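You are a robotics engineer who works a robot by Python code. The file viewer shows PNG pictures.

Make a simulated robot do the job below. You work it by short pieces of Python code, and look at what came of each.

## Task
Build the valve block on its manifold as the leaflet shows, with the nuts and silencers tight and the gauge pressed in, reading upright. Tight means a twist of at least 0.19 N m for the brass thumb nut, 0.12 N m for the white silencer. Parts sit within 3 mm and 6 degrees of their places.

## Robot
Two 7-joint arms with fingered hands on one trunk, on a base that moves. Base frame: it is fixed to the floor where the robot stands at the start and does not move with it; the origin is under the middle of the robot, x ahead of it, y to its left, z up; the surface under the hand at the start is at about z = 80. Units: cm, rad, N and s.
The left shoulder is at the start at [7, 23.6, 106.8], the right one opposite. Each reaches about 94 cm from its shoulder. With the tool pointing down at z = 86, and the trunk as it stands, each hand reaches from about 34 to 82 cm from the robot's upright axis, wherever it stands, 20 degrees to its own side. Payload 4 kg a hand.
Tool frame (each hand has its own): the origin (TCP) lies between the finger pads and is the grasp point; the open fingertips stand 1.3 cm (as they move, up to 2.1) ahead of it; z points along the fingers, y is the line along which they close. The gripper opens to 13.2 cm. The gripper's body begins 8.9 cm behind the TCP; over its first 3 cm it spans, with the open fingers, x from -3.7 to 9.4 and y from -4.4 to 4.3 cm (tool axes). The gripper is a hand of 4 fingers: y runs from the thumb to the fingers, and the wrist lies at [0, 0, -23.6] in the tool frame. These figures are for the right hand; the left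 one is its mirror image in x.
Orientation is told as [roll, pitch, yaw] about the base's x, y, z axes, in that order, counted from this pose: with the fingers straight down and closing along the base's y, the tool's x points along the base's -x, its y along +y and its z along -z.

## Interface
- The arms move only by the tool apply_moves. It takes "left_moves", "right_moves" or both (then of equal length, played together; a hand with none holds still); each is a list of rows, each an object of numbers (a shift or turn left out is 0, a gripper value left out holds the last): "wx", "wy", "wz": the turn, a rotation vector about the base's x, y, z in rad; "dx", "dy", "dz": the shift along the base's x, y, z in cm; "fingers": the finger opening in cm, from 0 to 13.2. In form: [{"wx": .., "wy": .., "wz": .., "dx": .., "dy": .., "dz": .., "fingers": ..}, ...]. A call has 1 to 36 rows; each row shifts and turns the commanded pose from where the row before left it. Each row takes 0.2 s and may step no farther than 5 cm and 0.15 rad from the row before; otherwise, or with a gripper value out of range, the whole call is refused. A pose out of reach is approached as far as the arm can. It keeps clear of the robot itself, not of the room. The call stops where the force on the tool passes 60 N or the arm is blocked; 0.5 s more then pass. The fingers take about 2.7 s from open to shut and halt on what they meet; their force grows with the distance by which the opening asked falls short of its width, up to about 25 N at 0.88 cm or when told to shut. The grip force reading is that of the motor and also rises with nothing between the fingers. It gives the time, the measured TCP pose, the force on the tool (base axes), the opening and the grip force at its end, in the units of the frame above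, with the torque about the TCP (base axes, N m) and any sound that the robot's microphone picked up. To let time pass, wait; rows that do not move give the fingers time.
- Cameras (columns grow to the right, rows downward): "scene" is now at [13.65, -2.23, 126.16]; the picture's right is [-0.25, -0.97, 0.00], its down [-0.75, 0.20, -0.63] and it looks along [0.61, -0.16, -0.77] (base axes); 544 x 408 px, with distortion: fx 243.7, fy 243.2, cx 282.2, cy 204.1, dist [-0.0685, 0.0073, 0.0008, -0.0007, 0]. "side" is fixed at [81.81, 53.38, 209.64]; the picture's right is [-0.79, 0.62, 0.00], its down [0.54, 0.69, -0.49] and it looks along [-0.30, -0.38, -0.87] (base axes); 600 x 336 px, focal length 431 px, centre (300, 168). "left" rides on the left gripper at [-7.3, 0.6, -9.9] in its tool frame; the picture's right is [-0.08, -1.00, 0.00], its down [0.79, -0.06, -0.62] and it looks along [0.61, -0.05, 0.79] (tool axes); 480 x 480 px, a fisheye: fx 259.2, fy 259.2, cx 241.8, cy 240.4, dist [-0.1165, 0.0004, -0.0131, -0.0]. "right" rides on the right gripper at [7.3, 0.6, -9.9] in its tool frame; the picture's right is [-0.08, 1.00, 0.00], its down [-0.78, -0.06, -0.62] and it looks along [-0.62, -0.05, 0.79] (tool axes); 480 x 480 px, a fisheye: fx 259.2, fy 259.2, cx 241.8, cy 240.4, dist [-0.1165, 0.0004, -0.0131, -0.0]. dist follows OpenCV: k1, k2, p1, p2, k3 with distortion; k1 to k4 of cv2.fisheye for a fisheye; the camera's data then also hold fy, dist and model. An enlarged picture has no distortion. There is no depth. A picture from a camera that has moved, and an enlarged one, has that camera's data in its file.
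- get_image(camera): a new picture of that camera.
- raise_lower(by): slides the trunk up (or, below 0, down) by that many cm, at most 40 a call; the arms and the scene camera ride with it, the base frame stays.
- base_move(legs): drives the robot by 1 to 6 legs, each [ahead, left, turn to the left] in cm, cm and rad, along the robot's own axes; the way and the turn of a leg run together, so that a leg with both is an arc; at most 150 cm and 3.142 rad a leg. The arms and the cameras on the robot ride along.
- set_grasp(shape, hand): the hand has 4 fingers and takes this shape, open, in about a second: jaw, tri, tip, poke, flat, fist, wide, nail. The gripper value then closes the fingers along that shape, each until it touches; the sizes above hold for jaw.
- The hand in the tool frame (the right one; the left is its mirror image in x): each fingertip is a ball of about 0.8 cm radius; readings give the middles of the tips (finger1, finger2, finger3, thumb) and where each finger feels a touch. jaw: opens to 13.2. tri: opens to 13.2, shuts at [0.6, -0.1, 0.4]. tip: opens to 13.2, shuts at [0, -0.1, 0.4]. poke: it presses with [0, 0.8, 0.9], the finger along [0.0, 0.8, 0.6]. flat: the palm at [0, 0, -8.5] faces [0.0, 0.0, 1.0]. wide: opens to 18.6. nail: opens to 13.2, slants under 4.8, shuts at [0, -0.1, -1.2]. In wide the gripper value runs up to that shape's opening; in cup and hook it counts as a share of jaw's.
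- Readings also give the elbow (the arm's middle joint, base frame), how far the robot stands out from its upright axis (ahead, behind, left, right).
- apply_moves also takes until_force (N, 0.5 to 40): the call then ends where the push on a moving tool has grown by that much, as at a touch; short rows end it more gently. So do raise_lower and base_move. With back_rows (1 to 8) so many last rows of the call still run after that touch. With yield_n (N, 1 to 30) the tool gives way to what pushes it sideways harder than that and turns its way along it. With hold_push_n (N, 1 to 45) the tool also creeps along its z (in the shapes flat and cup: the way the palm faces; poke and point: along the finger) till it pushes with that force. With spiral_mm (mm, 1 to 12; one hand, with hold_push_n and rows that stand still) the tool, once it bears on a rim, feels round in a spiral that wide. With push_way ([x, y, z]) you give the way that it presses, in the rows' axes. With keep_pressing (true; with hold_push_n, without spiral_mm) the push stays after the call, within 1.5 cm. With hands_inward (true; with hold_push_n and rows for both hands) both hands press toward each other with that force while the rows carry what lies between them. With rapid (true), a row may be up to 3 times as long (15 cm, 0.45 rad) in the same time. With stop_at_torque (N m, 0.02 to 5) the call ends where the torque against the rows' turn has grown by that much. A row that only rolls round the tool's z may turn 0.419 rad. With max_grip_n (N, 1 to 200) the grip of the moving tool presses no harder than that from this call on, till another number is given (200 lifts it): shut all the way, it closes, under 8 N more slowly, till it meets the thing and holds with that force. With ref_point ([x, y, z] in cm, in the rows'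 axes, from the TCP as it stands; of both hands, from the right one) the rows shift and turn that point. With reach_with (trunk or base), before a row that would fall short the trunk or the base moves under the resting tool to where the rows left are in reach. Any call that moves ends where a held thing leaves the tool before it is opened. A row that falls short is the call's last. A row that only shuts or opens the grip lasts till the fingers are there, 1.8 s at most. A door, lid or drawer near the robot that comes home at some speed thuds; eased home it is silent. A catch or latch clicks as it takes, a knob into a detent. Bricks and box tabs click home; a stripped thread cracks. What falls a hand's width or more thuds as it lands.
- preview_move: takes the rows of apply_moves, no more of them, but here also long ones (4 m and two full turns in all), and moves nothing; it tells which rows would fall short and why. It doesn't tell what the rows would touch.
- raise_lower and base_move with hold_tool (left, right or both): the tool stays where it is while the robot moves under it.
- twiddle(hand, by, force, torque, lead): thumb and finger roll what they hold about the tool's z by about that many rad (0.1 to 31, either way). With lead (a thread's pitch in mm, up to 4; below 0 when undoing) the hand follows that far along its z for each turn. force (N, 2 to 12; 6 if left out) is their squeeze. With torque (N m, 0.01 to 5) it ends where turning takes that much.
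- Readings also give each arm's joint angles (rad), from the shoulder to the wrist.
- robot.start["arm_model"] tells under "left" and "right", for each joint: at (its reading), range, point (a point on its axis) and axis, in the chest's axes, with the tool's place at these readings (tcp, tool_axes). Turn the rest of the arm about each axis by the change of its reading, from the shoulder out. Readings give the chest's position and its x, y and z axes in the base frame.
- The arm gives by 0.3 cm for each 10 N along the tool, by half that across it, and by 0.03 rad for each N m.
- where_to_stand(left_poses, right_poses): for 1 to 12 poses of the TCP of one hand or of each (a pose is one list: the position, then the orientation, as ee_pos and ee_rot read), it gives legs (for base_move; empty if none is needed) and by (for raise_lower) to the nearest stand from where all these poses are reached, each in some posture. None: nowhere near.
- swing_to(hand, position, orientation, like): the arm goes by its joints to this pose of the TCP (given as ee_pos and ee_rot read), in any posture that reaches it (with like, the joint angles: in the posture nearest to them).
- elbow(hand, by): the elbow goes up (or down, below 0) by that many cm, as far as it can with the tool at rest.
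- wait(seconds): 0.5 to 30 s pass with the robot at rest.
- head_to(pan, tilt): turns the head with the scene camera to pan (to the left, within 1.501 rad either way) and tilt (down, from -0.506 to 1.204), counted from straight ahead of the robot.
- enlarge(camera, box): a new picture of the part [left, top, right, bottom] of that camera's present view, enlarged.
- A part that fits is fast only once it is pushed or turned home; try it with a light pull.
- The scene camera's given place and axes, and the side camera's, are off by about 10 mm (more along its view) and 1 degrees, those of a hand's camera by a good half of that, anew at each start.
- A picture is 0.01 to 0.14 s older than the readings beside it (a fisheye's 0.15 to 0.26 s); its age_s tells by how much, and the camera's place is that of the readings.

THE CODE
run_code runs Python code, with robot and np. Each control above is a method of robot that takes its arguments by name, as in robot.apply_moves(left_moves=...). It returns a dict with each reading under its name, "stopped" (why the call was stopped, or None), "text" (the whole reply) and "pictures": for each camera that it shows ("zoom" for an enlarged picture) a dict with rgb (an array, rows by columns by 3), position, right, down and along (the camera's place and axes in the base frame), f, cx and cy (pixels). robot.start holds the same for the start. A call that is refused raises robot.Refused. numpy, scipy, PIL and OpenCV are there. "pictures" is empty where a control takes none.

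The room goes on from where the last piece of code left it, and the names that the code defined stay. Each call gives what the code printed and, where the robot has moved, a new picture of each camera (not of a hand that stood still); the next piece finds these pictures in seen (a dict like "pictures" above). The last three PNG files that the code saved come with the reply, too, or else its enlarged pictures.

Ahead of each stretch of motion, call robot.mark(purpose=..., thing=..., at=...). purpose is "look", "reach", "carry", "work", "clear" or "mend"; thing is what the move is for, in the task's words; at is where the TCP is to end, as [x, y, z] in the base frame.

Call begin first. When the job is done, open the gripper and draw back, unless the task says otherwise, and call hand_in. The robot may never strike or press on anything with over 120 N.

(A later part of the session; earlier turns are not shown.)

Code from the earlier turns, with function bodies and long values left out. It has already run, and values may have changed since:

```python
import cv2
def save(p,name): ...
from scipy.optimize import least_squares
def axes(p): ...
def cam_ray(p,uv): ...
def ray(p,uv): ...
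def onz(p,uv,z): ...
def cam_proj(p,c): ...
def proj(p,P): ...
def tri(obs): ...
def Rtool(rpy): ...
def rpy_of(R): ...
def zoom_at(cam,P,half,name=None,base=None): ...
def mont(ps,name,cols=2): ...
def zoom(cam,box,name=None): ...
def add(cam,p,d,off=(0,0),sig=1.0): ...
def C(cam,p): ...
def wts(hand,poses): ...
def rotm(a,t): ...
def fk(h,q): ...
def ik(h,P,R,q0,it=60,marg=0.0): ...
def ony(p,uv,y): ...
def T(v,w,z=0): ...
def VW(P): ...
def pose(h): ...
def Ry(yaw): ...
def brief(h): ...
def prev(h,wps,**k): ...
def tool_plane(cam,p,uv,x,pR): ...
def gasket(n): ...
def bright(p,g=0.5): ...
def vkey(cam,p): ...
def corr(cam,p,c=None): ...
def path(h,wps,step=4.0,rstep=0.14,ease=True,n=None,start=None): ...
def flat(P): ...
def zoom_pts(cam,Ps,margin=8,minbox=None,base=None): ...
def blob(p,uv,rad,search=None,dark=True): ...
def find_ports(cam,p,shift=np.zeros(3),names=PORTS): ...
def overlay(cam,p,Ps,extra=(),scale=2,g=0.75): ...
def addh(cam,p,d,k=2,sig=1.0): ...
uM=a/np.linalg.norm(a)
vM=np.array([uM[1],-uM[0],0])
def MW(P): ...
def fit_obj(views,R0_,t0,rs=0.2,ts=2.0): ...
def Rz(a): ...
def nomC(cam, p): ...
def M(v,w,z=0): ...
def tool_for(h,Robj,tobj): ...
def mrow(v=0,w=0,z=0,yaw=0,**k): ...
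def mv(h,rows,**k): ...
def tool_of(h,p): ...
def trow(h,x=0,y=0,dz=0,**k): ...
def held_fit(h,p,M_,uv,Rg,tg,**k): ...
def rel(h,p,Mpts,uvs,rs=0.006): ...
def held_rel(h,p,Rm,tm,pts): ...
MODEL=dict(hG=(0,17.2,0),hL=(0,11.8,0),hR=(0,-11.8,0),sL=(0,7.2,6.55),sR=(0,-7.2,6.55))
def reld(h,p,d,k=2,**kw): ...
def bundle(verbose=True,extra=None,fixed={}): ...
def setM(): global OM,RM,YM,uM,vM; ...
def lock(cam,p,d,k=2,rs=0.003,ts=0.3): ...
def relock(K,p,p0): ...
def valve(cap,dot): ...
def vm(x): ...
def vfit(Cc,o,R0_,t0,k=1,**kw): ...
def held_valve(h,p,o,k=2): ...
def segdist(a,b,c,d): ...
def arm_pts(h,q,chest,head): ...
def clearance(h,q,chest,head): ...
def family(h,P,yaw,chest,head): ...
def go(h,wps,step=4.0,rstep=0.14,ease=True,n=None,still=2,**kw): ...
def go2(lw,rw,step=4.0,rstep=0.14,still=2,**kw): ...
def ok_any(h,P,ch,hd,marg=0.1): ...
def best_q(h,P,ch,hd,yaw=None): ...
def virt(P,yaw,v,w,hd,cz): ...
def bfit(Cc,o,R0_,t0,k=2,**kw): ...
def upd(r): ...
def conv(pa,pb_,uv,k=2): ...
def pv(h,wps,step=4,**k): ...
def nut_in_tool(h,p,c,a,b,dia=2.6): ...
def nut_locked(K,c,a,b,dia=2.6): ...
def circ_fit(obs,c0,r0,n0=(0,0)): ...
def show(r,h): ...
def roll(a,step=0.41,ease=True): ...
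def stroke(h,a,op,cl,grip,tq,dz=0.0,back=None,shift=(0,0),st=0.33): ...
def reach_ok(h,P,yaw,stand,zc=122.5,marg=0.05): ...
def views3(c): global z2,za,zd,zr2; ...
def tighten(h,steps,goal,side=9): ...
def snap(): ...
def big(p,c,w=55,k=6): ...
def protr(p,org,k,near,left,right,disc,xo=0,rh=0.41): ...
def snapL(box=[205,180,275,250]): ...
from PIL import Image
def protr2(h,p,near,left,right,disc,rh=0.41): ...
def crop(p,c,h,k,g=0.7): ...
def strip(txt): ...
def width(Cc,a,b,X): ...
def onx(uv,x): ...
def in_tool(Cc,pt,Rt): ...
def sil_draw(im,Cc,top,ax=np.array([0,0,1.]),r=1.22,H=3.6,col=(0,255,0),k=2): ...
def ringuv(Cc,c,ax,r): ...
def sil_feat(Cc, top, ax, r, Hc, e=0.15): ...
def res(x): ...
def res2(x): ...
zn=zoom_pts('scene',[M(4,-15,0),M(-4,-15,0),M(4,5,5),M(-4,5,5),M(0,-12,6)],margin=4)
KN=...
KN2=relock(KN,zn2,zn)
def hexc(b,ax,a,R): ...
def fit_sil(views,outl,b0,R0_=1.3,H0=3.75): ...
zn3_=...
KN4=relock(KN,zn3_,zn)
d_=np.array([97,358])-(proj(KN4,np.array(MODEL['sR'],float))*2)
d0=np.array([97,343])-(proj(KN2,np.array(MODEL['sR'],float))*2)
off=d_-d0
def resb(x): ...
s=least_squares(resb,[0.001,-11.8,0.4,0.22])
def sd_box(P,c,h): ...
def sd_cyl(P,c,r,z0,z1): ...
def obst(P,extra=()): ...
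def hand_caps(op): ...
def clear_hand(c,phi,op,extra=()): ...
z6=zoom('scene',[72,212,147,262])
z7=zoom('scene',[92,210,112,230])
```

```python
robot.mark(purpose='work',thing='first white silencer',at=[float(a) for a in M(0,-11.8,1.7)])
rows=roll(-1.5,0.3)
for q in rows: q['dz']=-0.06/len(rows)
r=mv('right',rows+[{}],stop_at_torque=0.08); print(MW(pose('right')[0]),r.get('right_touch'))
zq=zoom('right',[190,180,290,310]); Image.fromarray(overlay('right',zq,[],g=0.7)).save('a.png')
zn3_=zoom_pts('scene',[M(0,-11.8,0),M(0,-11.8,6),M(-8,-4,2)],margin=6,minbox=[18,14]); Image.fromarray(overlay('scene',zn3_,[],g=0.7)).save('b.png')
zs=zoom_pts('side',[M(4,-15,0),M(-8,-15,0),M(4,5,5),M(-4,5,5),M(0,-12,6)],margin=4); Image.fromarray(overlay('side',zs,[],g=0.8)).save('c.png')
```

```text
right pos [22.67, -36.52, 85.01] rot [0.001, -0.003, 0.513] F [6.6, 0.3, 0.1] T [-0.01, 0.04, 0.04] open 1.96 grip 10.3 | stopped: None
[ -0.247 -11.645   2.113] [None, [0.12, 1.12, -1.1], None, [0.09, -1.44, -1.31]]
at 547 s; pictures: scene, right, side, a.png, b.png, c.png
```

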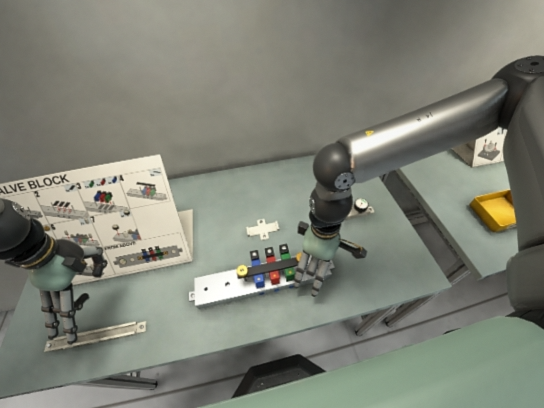

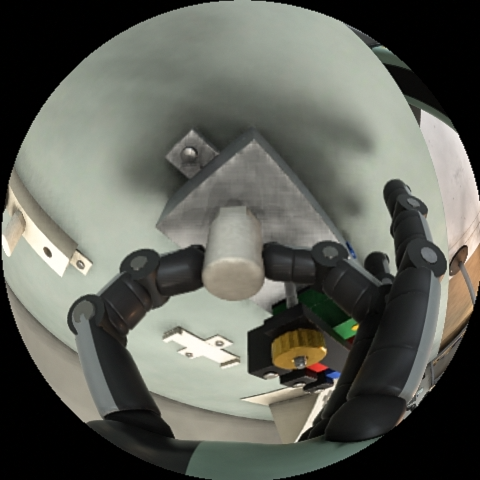

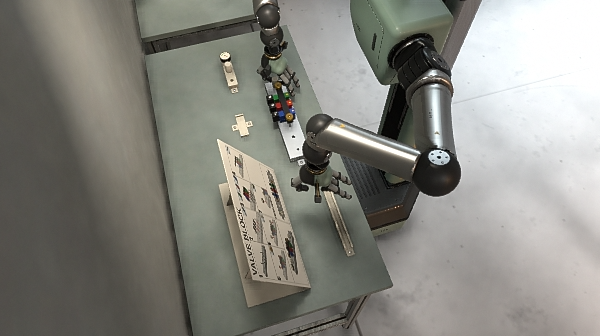

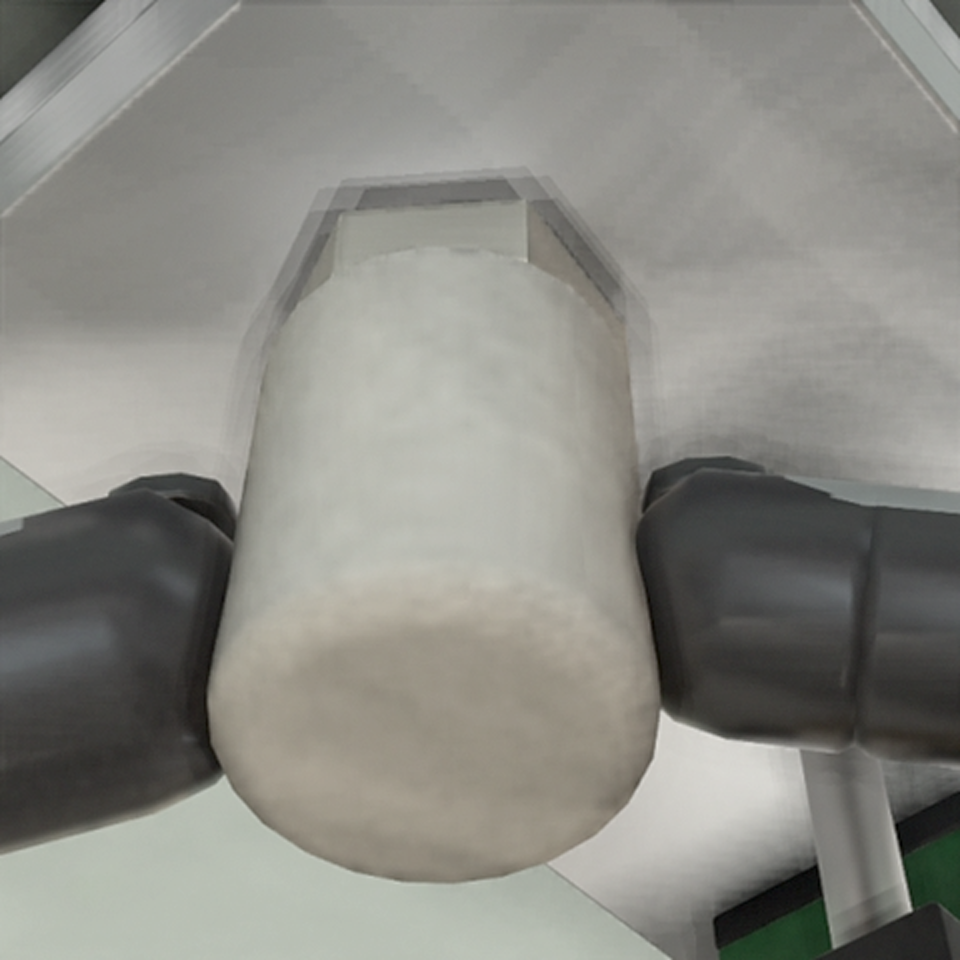

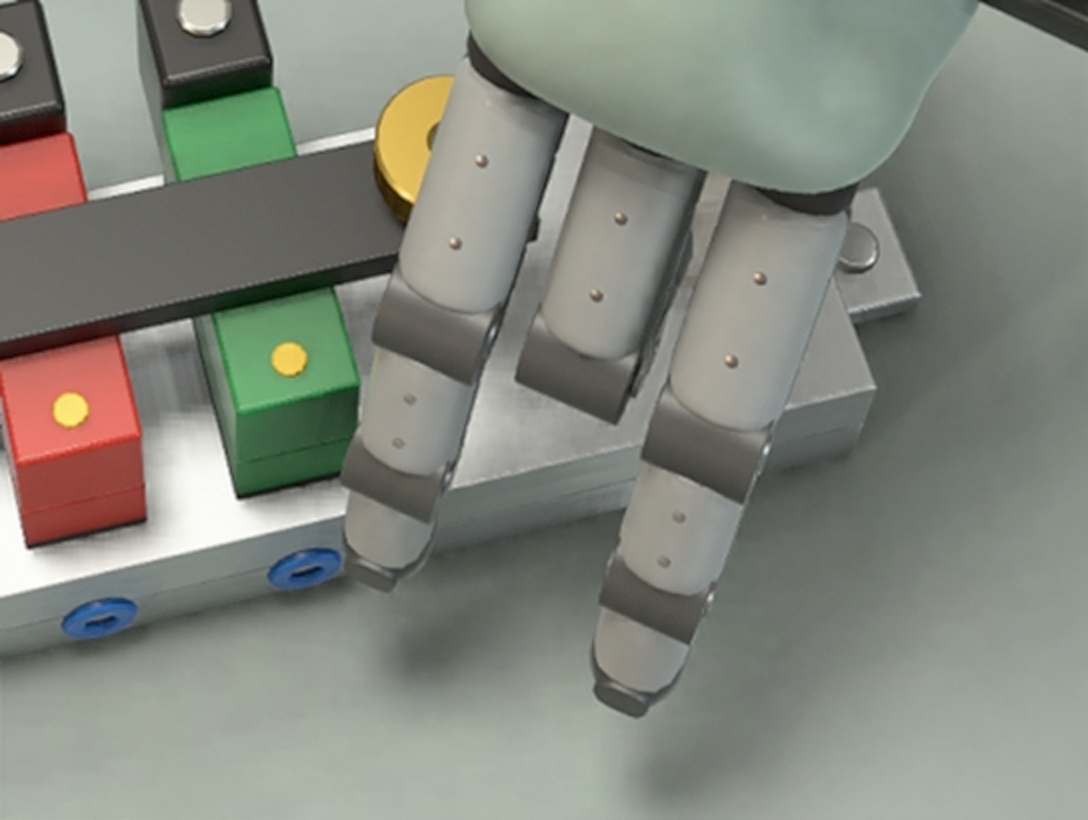

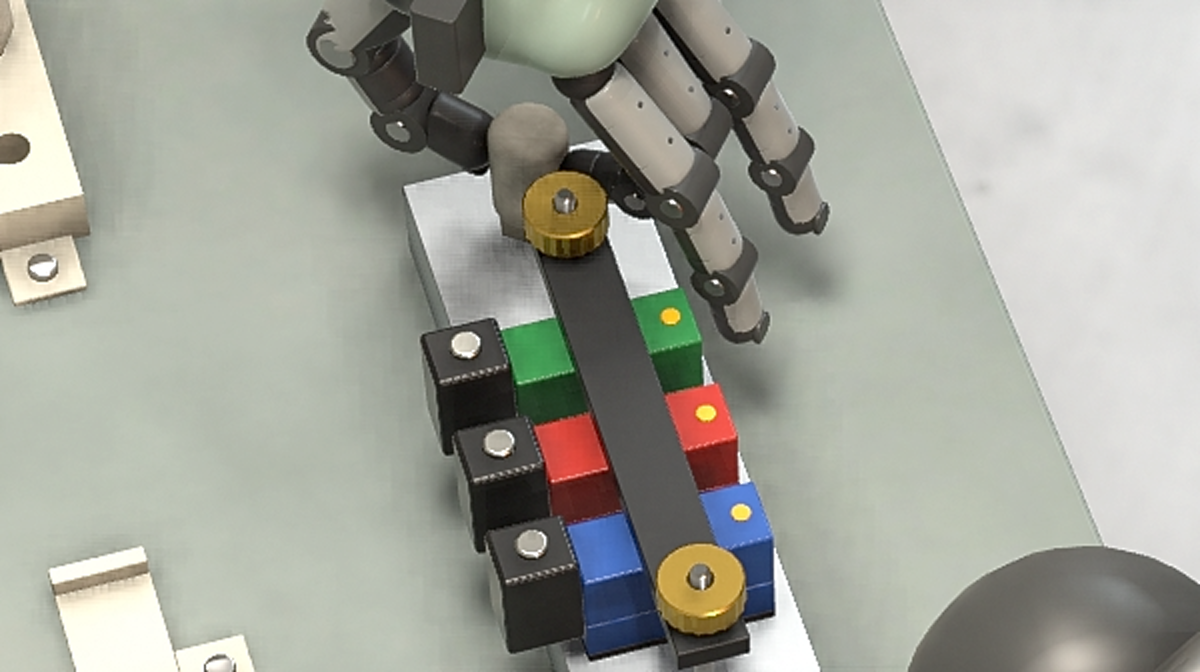

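```python
def qstroke(h,a=1.5,op=3.1,cl=1.4,grip=8,tq=0.08,shift=(0,0),dz=-0.025,st=0.38,back=None):
    b=a if back is None else back
    bk=roll(b,0.41,ease=False)
    for q in bk: q.update({k:v/len(bk) for k,v in mrow(shift[0],shift[1],dz).items() if k!='wz'})
    rows=[dict(fingers=op)]+bk+[dict(fingers=cl)]+roll(-a,st,ease=False)
    r=upd(robot.apply_moves(**{h+'_moves':rows},max_grip_n=grip,stop_at_torque=tq))
    F=np.array(r[h+'_wrist_force']); print('t',r['t'],'yaw',r[h+'_ee_rot'][2],'Tz',r[h+'_ft_torque'][2],'F(v,w,z)',np.round([F@vM,F@uM,F[2]],1),'pos',MW(pose(h)[0]).round(2),'open',r[h+'_opening'],'grip',r[h+'_gripper_force'],r.get(h+'_touch'),r['stopped'],[(k,v) for k,v in r.items() if 'sound' in k or 'heard' in k])
    return r
for i in range(2):
    r=qstroke('right',shift=(0.11,-0.08) if i==0 else (0,0))
    if r['stopped'] or np.linalg.norm(r['right_wrist_force'])>6: break
zq=zoom('right',[190,180,290,310]); Image.fromarray(overlay('right',zq,[],g=0.7)).save('a.png')
```

```text
t 552.7 yaw 0.513 Tz 0.03 F(v,w,z) [ 2.6  4.4 -0.6] pos [ -0.32 -11.66   1.96] open 2.0 grip 7.8 [None, [-0.03, 1.12, -1.24], None, [0.01, -1.4, -1.33]] None []
t 558.1 yaw 0.511 Tz 0.03 F(v,w,z) [2.4 4.3 0.8] pos [ -0.41 -11.85   1.99] open 2.0 grip 8.3 [None, [-0.14, 1.13, -1.14], None, [-0.02, -1.32, -1.27]] None []
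at 558 s; pictures: scene, side, a.png
```

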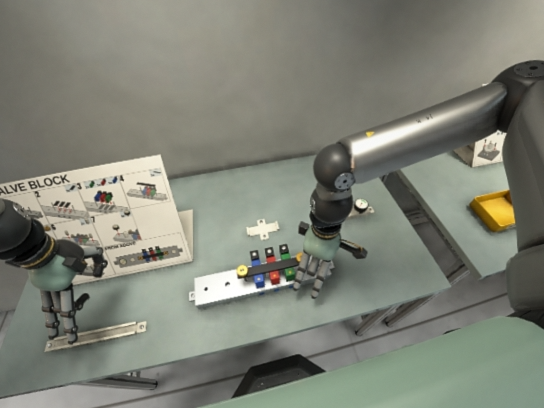

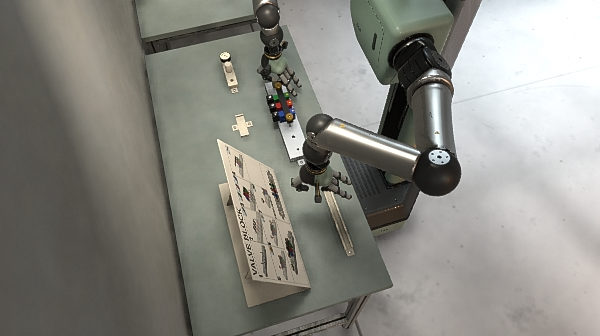

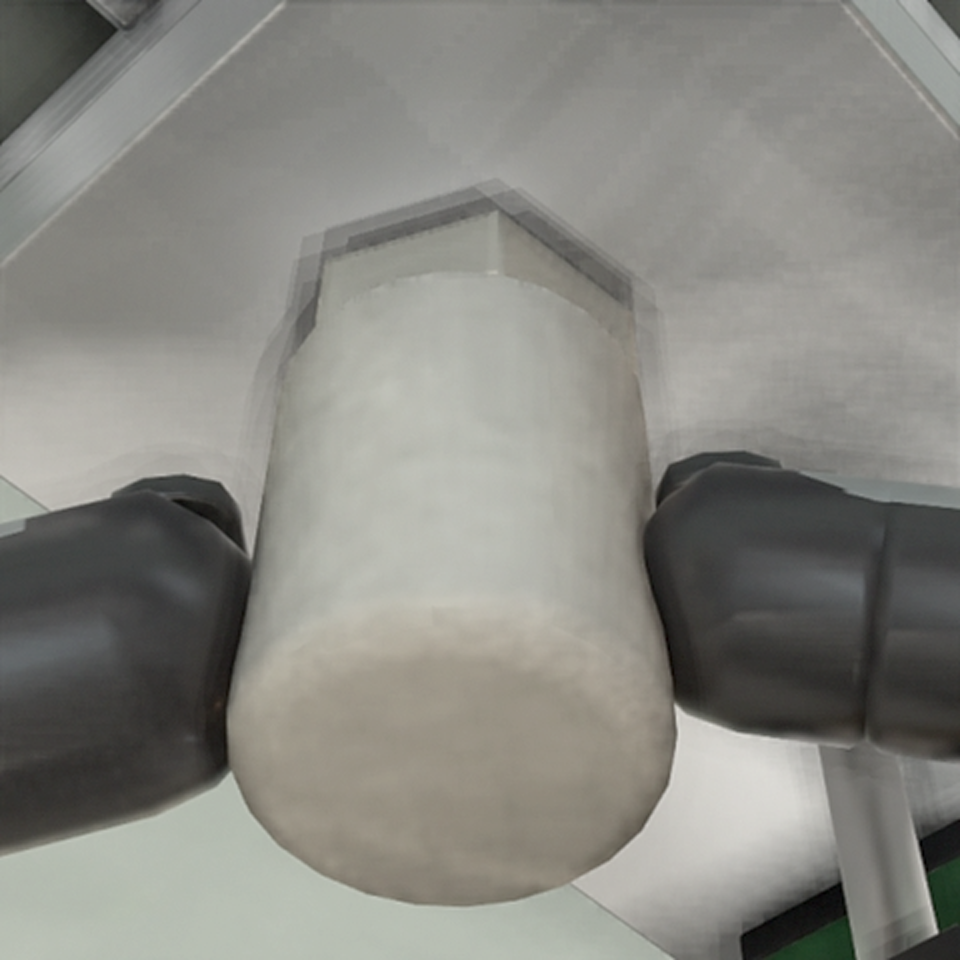

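```python
def rep(h,r,tag=''):
    F=np.array(r[h+'_wrist_force']); print(tag,'t',r['t'],'yaw',r[h+'_ee_rot'][2],'Tz',r[h+'_ft_torque'][2],'F',np.round([F@vM,F@uM,F[2]],1),'pos',MW(pose(h)[0]).round(2),'open',r[h+'_opening'],'grip',r[h+'_gripper_force'],(r['stopped'] or '')[:90],[(k,v) for k,v in r.items() if 'sound' in k or 'heard' in k])
def regrip(h,b=1.5,op=3.1,cl=1.4,grip=8,shift=(0,0),dz=-0.025):
    bk=roll(b,0.41,ease=False)
    for q in bk: q.update({k:v/len(bk) for k,v in mrow(shift[0],shift[1],dz).items() if k!='wz'})
    r=upd(robot.apply_moves(**{h+'_moves':[dict(fingers=op)]+bk+[dict(fingers=cl)]},max_grip_n=grip)); rep(h,r,'  grip'); return r
def turn(h,a=1.5,tq=0.08,st=0.38,shift=(0,0)):
    rows=roll(-a,st,ease=False)
    if any(shift):
        for q in rows: q.update({k:v/len(rows) for k,v in mrow(shift[0],shift[1],0).items() if k!='wz'})
    r=upd(robot.apply_moves(**{h+'_moves':rows},stop_at_torque=tq)); rep(h,r,'turn'); return r
SB=[]
for i in range(3):
    r=regrip('right',shift=(0.08,0.04) if i==0 else (0,0))
    if i in (0,2):
        SB.append((zoom('scene',[305,240,345,278]),zoom('right',[190,180,290,310])))
    if np.linalg.norm(r['right_wrist_force'])>6: break
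    r=turn('right')
    if r['stopped'] or np.linalg.norm(r['right_wrist_force'])>7: break
Image.fromarray(np.hstack([overlay('scene',a,[],g=0.7) for a,b in SB])).save('a.png')
Image.fromarray(np.hstack([overlay('right',b,[],g=0.7) for a,b in SB])).save('b.png')
```

```text
grip t 562.4 yaw 2.016 Tz 0.02 F [-0.3  0.4  0. ] pos [ -0.32 -11.85   1.92] open 2.09 grip 8.0  []
turn t 563.7 yaw 0.511 Tz 0.0 F [-0.6  3.4  0.8] pos [ -0.28 -11.86   2.03] open 2.04 grip 7.9  []
  grip t 567.2 yaw 2.013 Tz 0.0 F [ 1.4  0.1 -0.1] pos [ -0.16 -11.84   1.94] open 2.15 grip 8.0  []
turn t 568.5 yaw 0.517 Tz 0.01 F [-0.7  1.3  0. ] pos [ -0.14 -11.91   1.91] open 1.94 grip 7.4  []
  grip t 572.0 yaw 2.012 Tz 0.01 F [ 0.4 -0.8 -0.5] pos [ -0.3  -11.82   1.9 ] open 2.06 grip 8.3  []
turn t 573.2 yaw 0.51 Tz 0.04 F [-0.5  2.5 -0.4] pos [ -0.32 -11.79   1.95] open 1.97 grip 8.5  []
at 573 s; pictures: scene, side, b.png
```

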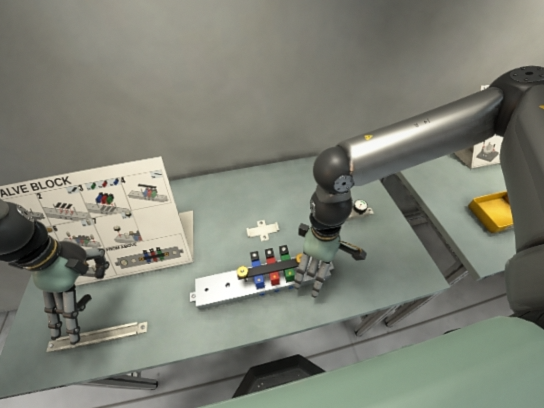

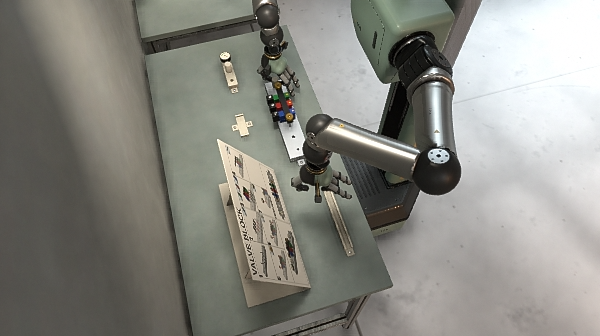

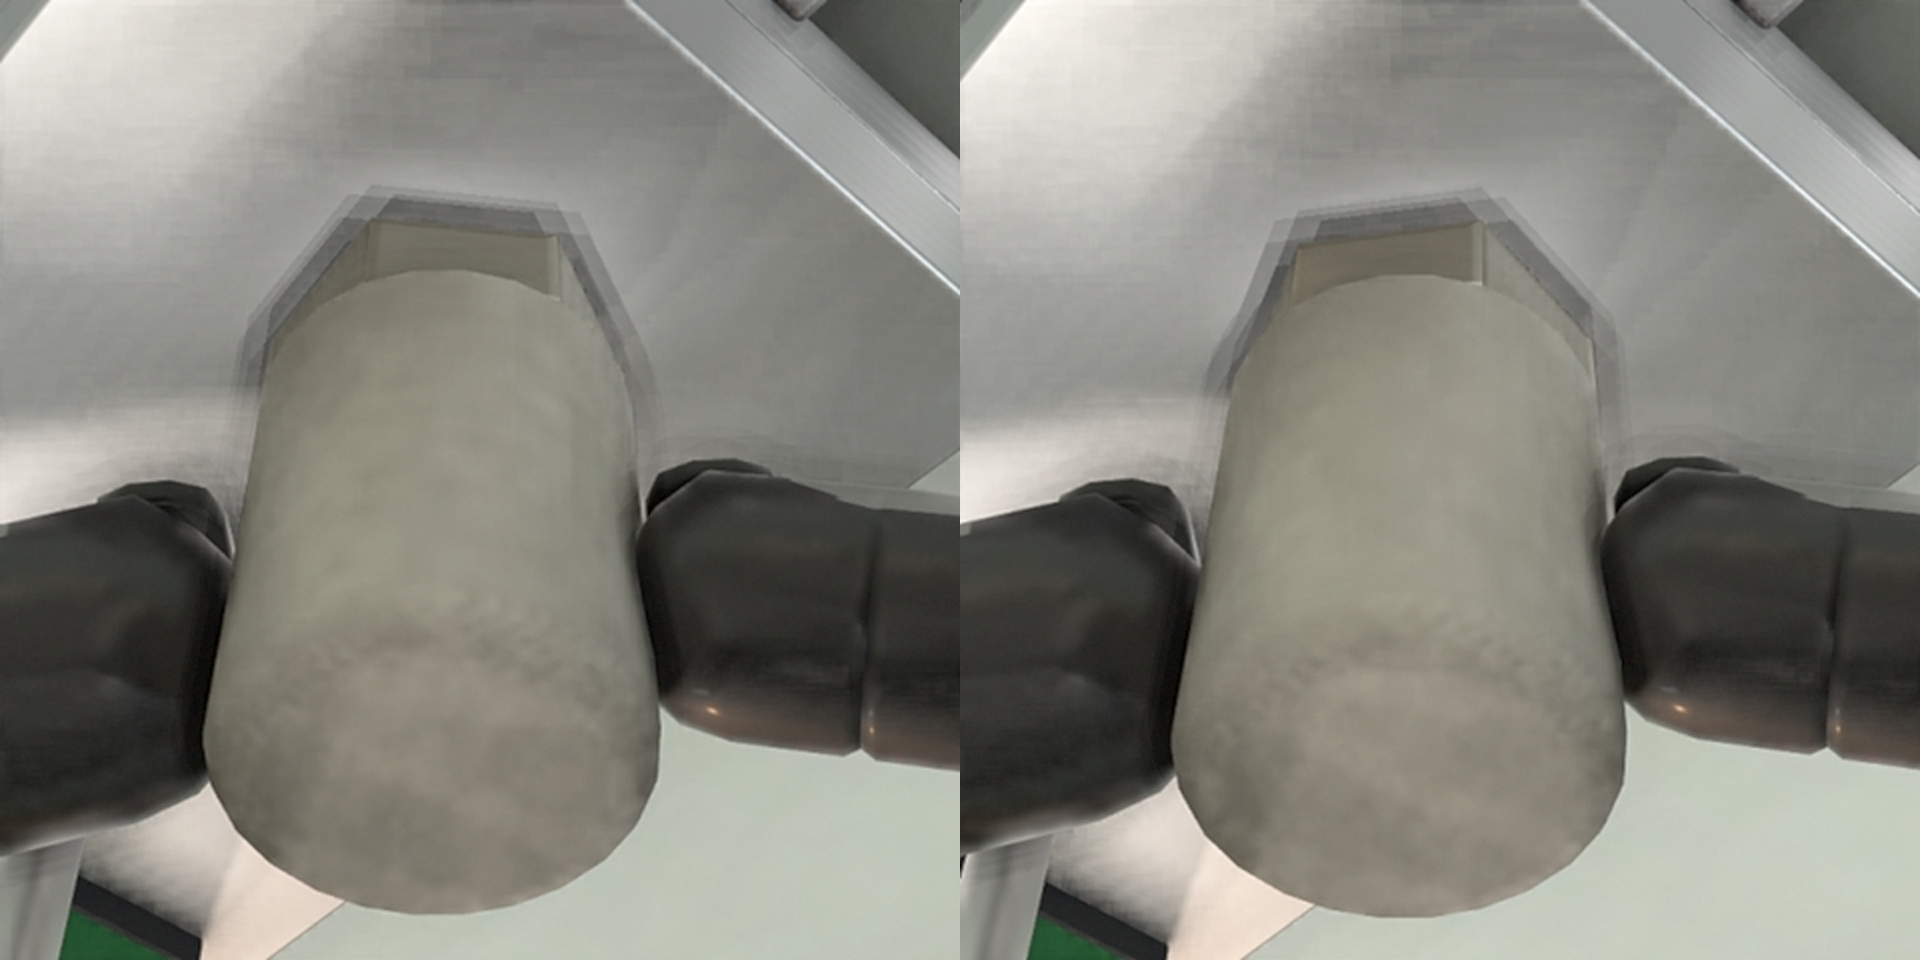

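```python
Image.fromarray(overlay('scene',SB[0][0],[],g=0.7)).save('a.png'); Image.fromarray(overlay('scene',SB[1][0],[],g=0.7)).save('b.png')
for a,b in SB: print(a['position'],a['f'],a['cx'],a['cy'])
for (a,b),f in zip(SB,([914,203,660,270],[917,212,666,275])):
    Ct=in_tool(C('right',b),*tool_of('right',b))
    s=least_squares(lambda x:np.r_[sil_feat(Ct,x[:3],np.array([0,0,1.]),1.255,3.168)-f],[0.01,0.01,-2.1]); print(s.x,s.fun.round(1))
```

```text
[  4.55 -14.16 141.63] 2572.2 -183.7 -380.3
[  4.54 -14.17 141.92] 2572.2 -183.7 -380.3
[-0.061 -0.083 -2.364] [-0.2 -0.2  0.2  0.2]
[-0.118 -0.048 -2.342] [-0.4 -0.6  0.6  0.5]
at 573 s; pictures: a.png, b.png
```

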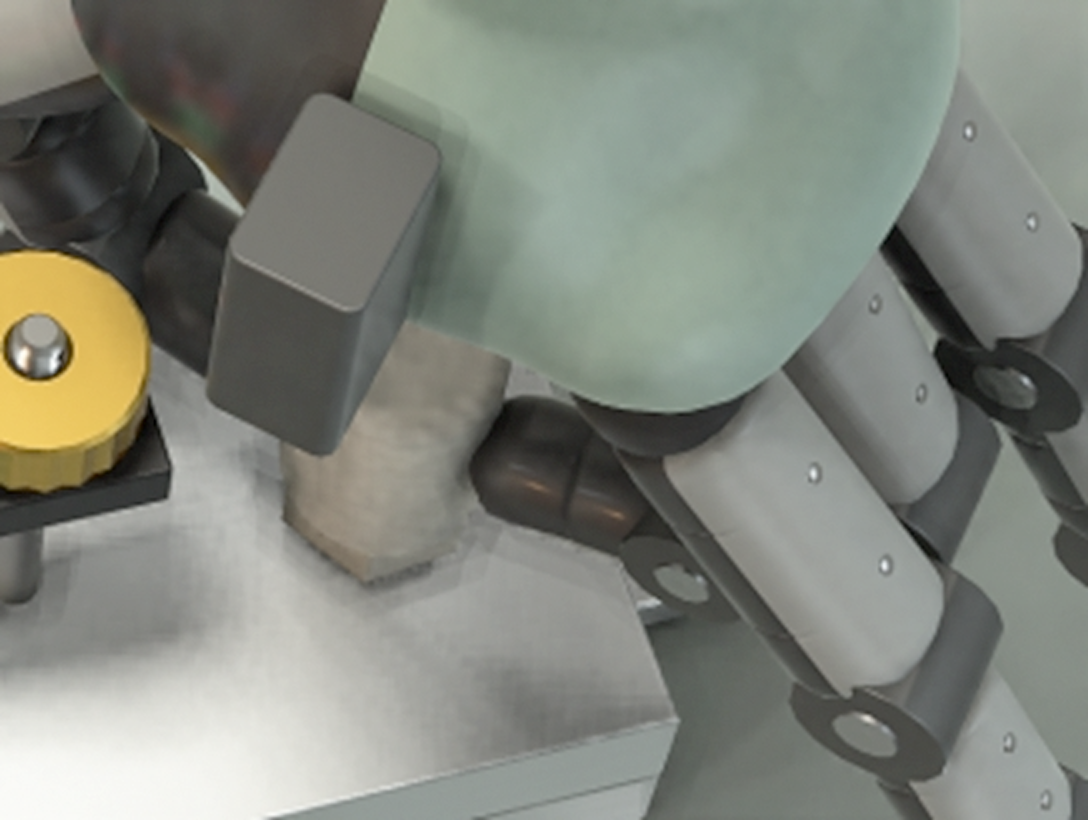

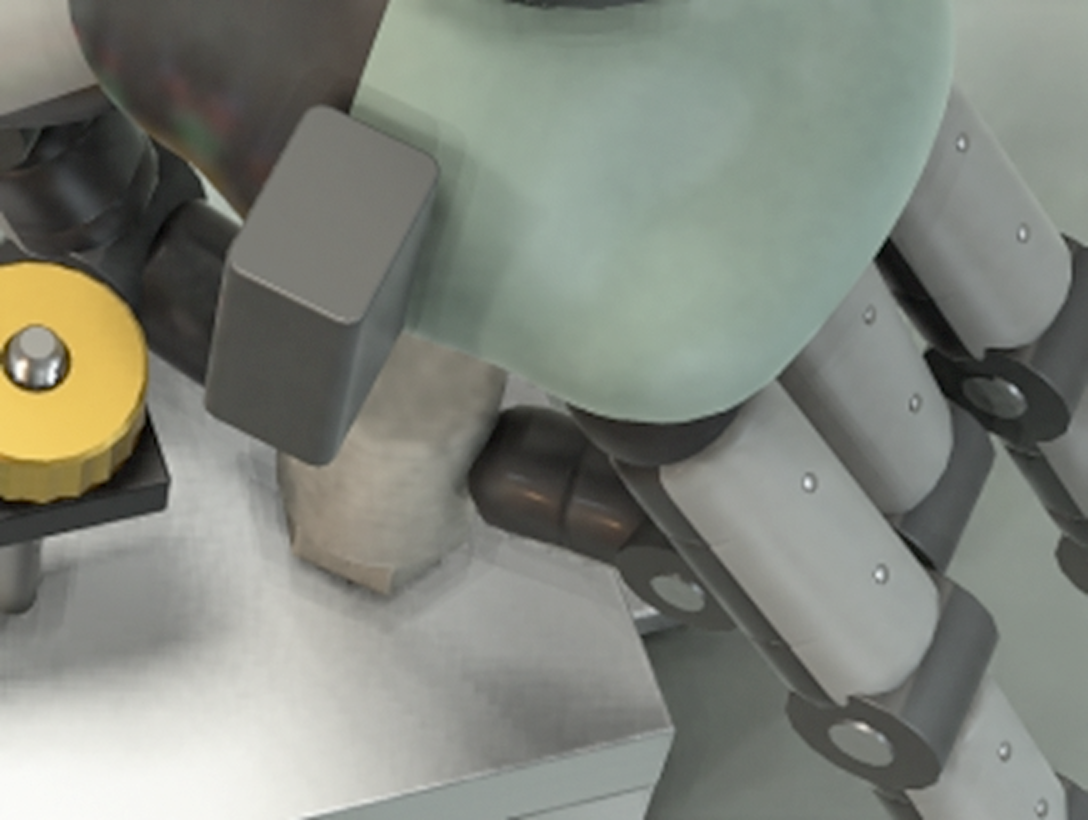

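```python
def hexz(p,feat,pts,w):
    K=lock('scene',p,feat,rs=0.01)
    best=None
    for a0 in (0.1,0.45,0.8):
        def resb(x):
            uv=proj(K,hexc(np.array(x[:3]),np.array([0,0,-1.]),x[3],1.247))*2; out=[]
            for q in pts: d=uv-np.array(q); out+=list(d[np.argmin((d**2).sum(1))]/3)
            return np.array(out+[x[0]/0.01,(x[1]-w)/0.03])
        s=least_squares(resb,[0.001,w,0.4,a0])
        if best is None or s.cost<best.cost: best=s
    return best.x.round(3),best.fun.round(1)
print(hexz(SB[0][0],{'sR':(40,328),'cNR':(679,721)},[(286,519),(366,581),(455,556)],-11.8))
print(hexz(SB[1][0],{'sR':(38,339),'cNR':(673,728)},[(297,556),(389,593),(467,542)],-11.8))
print(hexz(zn3_,{'sR':(97,358)},[(417,613),(534,672),(638,612)],-11.8) if False else '')
```

```text
scene lock rms 0.13 [-0.004 -0.001  0.01  -0.035 -0.042 -0.171]
(array([ -0.001, -11.825,   0.277,   0.439]), array([-1.3,  0. , -0.8,  0.7,  1. , -0.8, -0.1, -0.8]))
scene lock rms 0.09 [-0.004 -0.     0.009 -0.034  0.028 -0.055]
(array([ -0.001, -11.82 ,   0.209,   0.132]), array([-1.1, -0.1,  0.2,  0.7, -0. , -0.8, -0.1, -0.7]))
at 573 s; pictures: none, as the robot has not moved
```

```python
for i in range(6):
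    r=regrip('right',shift=(-0.02,0.04) if i==0 else (0,0),dz=0,grip=9)
    if np.linalg.norm(r['right_wrist_force'])>6: break
    r=turn('right',tq=0.06,st=0.38 if i<3 else 0.25)
    if r['stopped'] or np.linalg.norm(r['right_wrist_force'])>7 or r['right_ft_torque'][2]>0.07: break
zq=zoom('right',[190,180,290,310]); Image.fromarray(overlay('right',zq,[],g=0.7)).save('a.png')
```

```text
grip t 577.0 yaw 2.015 Tz 0.0 F [-0.1  0.9 -0.2] pos [ -0.39 -11.91   1.7 ] open 2.1 grip 8.9  []
turn t 578.2 yaw 0.512 Tz 0.05 F [0.6 3.  0.3] pos [ -0.33 -11.75   2.  ] open 1.83 grip 8.9  []
  grip t 582.0 yaw 2.014 Tz -0.02 F [ 0.4  0.8 -0.8] pos [ -0.3  -11.81   1.82] open 2.04 grip 8.7  []
turn t 583.2 yaw 0.511 Tz 0.0 F [-1.3  3.7  0.2] pos [ -0.23 -11.7    1.69] open 1.94 grip 8.9  []
  grip t 587.6 yaw 2.01 Tz 0.01 F [0.2 0.2 0.9] pos [ -0.17 -11.97   1.93] open 2.06 grip 9.5  []
turn t 588.9 yaw 0.507 Tz 0.04 F [0.9 2.9 0.9] pos [ -0.19 -11.7    1.83] open 1.93 grip 9.1  []
  grip t 592.6 yaw 2.013 Tz 0.03 F [-0.4  0.5  0.9] pos [ -0.39 -11.88   2.  ] open 2.04 grip 9.2  []
turn t 594.2 yaw 0.515 Tz 0.02 F [ 0.7  2.5 -1.2] pos [ -0.27 -11.58   1.92] open 1.96 grip 8.8  []
  grip t 597.9 yaw 2.014 Tz 0.0 F [-0.3  0.5 -0.2] pos [ -0.2  -11.76   2.02] open 2.0 grip 8.8  []
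turn t 599.5 yaw 0.517 Tz 0.02 F [1.6 3.5 0.6] pos [ -0.21 -11.71   1.73] open 1.91 grip 9.2  []
  grip t 603.2 yaw 2.019 Tz 0.01 F [1.  0.6 1. ] pos [ -0.29 -11.94   1.95] open 2.06 grip 9.5  []
turn t 605.0 yaw 0.514 Tz 0.05 F [ 0.6  4.  -0.3] pos [ -0.18 -11.77   1.86] open 1.93 grip 9.2  []
at 605 s; pictures: scene, side, a.png
```

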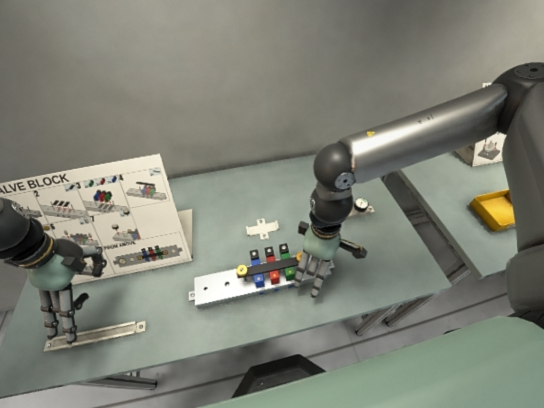

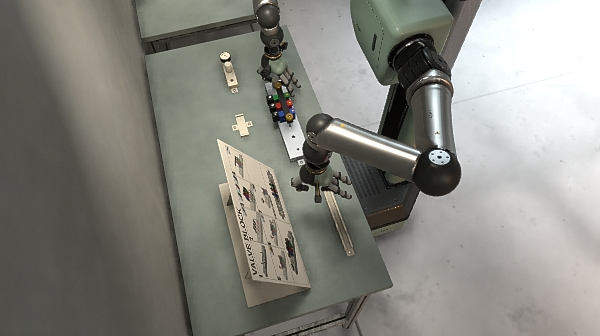

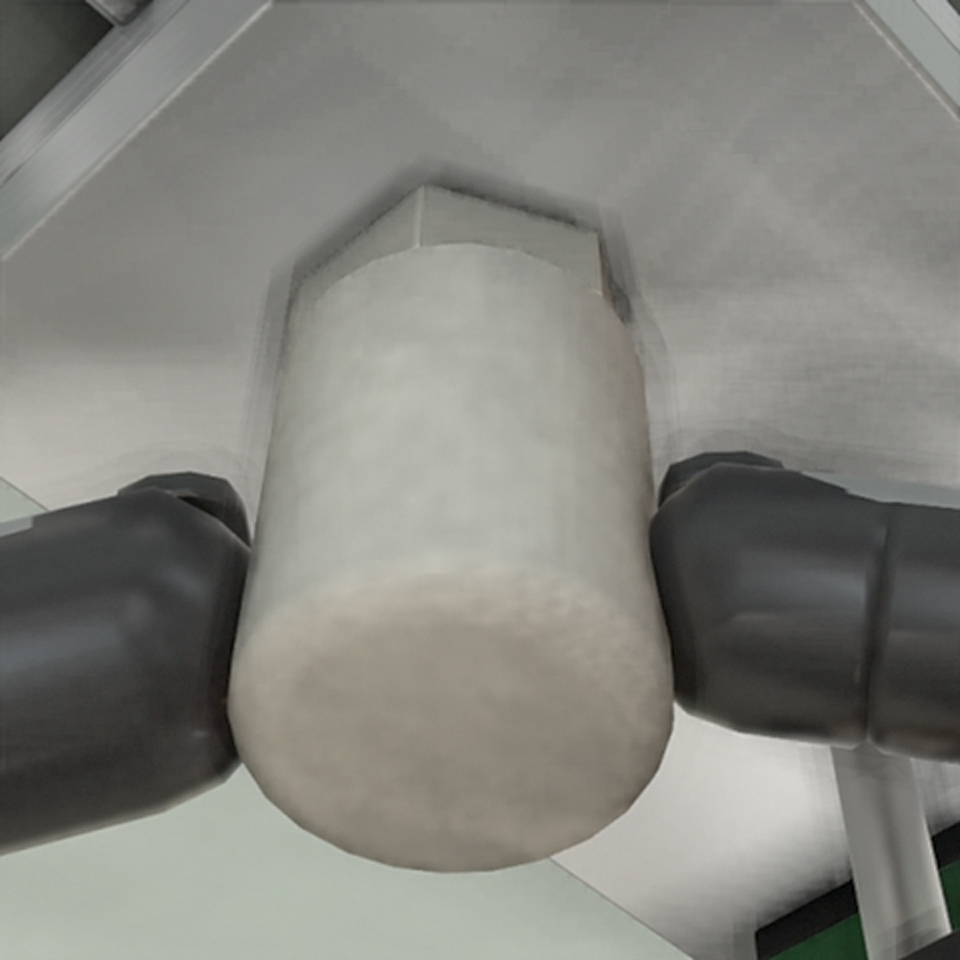

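```python
r=regrip('right',dz=-0.03,grip=15,cl=0.8)
sb=(zoom('scene',[305,240,345,278]),zoom('right',[190,180,290,310]))
Image.fromarray(overlay('scene',sb[0],[],g=0.7)).save('a.png'); Image.fromarray(overlay('right',sb[1],[],g=0.7)).save('b.png')
if np.linalg.norm(r['right_wrist_force'])<6:
    r=turn('right',tq=0.1,st=0.125)
zq=zoom('right',[190,180,290,310]); Image.fromarray(overlay('right',zq,[],g=0.7)).save('c.png')
```

```text
grip t 608.5 yaw 2.016 Tz 0.05 F [ 0.8  1.6 -0.1] pos [ -0.33 -11.82   1.6 ] open 2.0 grip 15.5  []
turn t 611.2 yaw 0.799 Tz 0.01 F [ 0.8  0.9 -0.1] pos [ -0.31 -11.85   1.62] open 1.92 grip 15.2 stopped in row 11 (right hand): the torque grew by the amount asked; the commanded pose is []
at 611 s; pictures: scene, right, side, a.png, b.png, c.png
```

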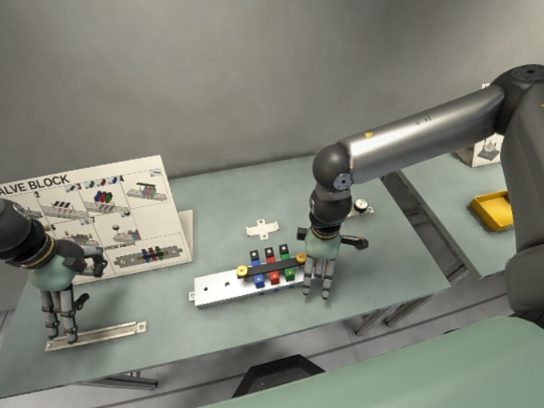

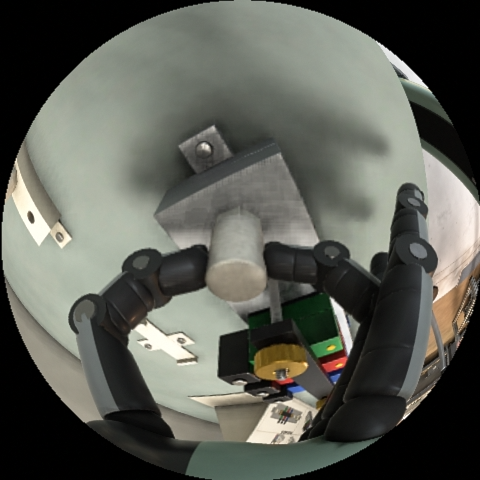

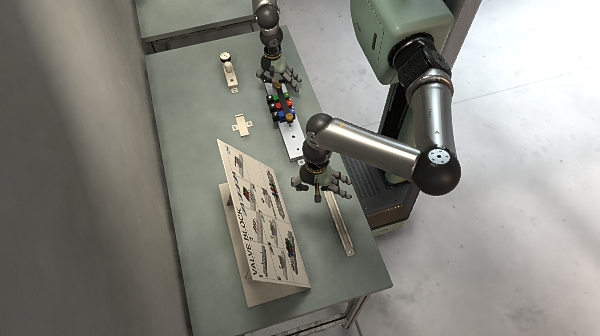

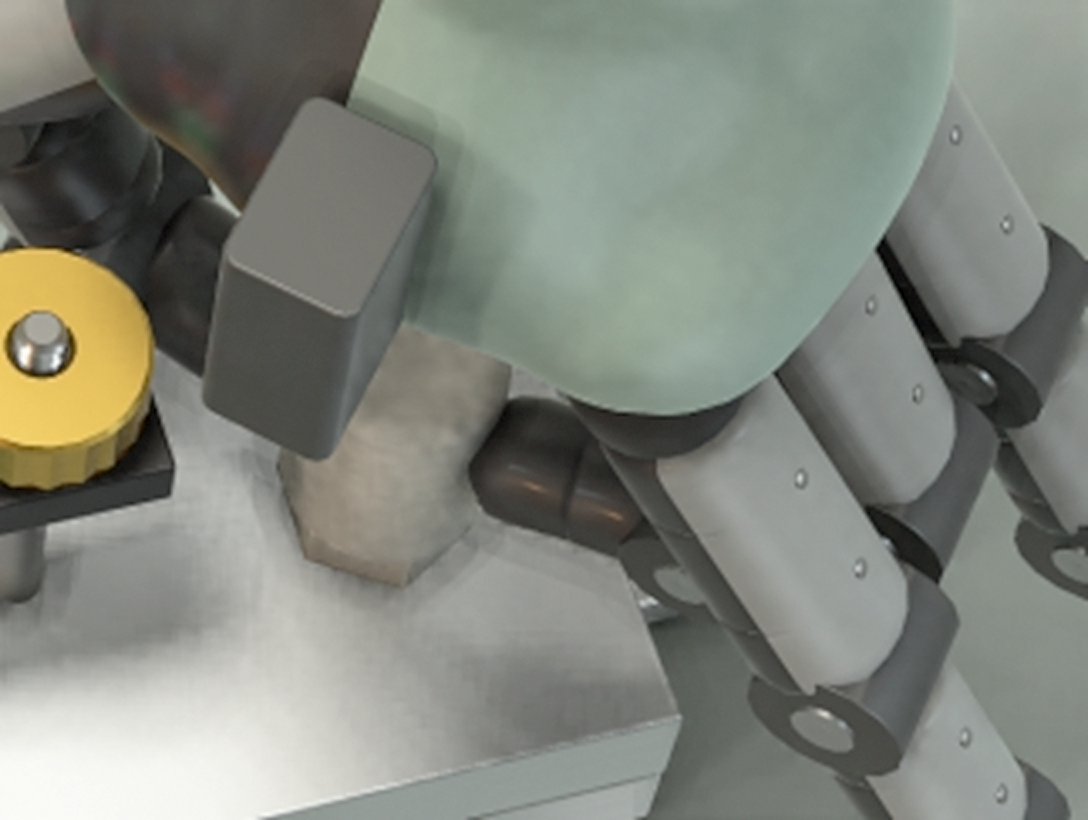

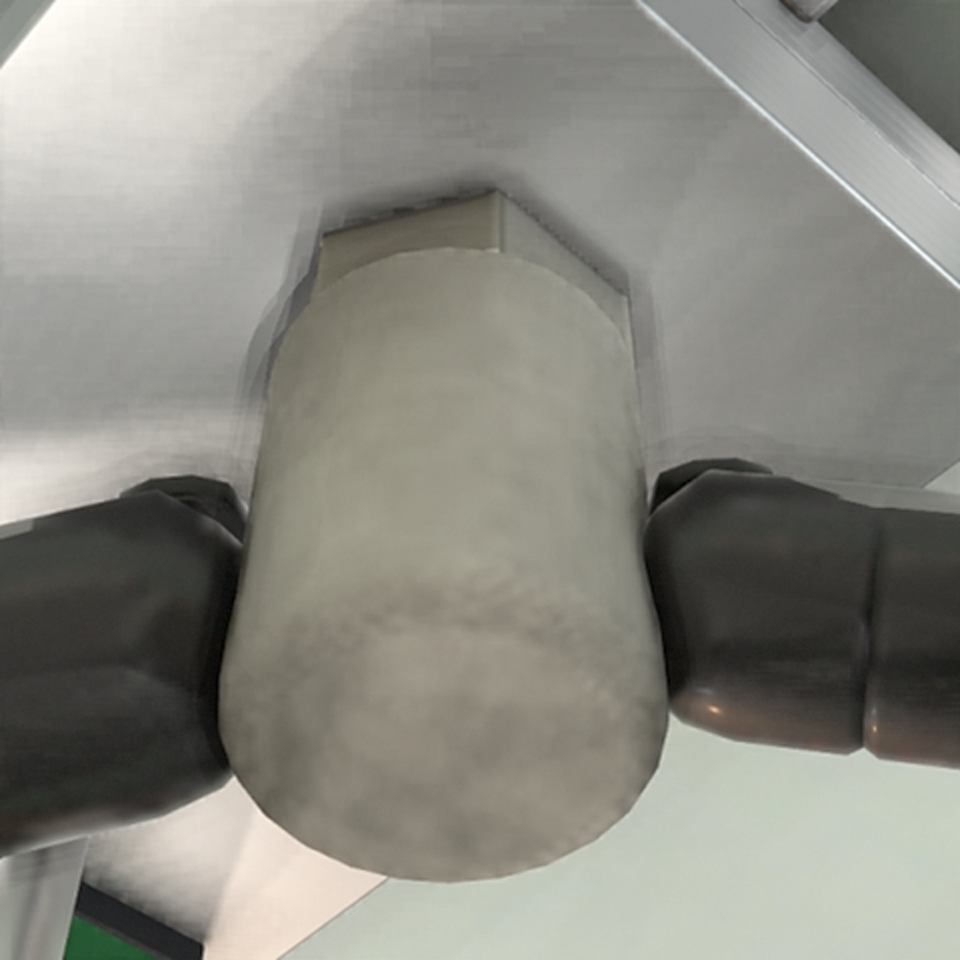

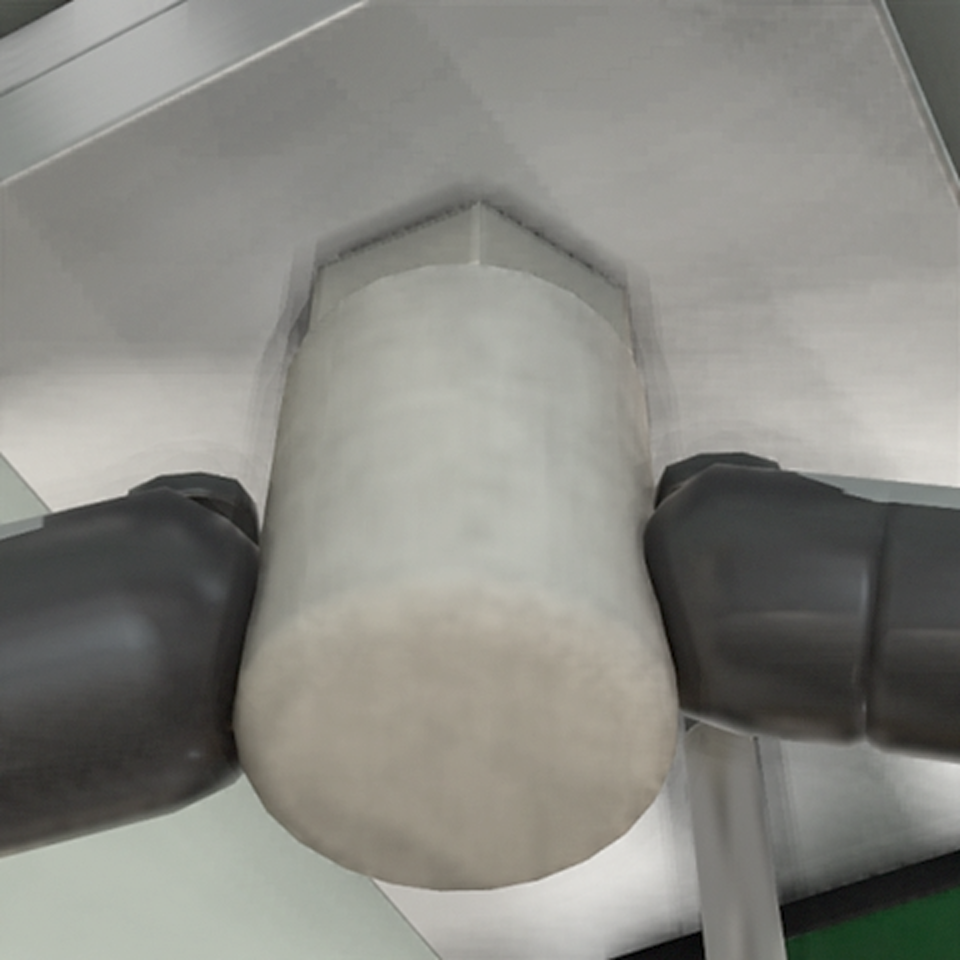

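```python
strips=[]
def strip(txt,box=[200,190,280,270],rows=(100,330)):
    z=zoom('right',box); im=overlay('right',z,[],g=0.7)[rows[0]:rows[1]].copy()
    cv2.putText(im,txt,(5,25),cv2.FONT_HERSHEY_SIMPLEX,0.8,(255,0,0),2); strips.append(im); return z
strip('start')
for a in [0.08,0.06,0.06,0.06]:
    r=tighten('right',[a],0.5); strip('%.2f Tz %.2f'%(r['right_ee_rot'][2],r['right_ft_torque'][2]))
    if r['right_ft_torque'][2]>=0.165 or np.linalg.norm(r['right_wrist_force'])>7: break
Image.fromarray(np.vstack(strips)).save('a.png')
```

```text
yaw 0.732 Tz 0.15 F [ 1.7  0.4 -0.8] pos [ -0.31 -11.84   1.62] grip 15.0 open 1.92 [None, [-0.09, 1.22, -1.01], None, [0.02, -1.21, -1.25]] [] None
yaw 0.671 Tz 0.21 F [1.4 0.1 0.5] pos [ -0.3  -11.83   1.63] grip 15.1 open 1.92 [None, [-0.08, 1.17, -1.05], None, [-0.02, -1.26, -1.28]] [] None
at 613 s; pictures: scene, right, side, a.png
```

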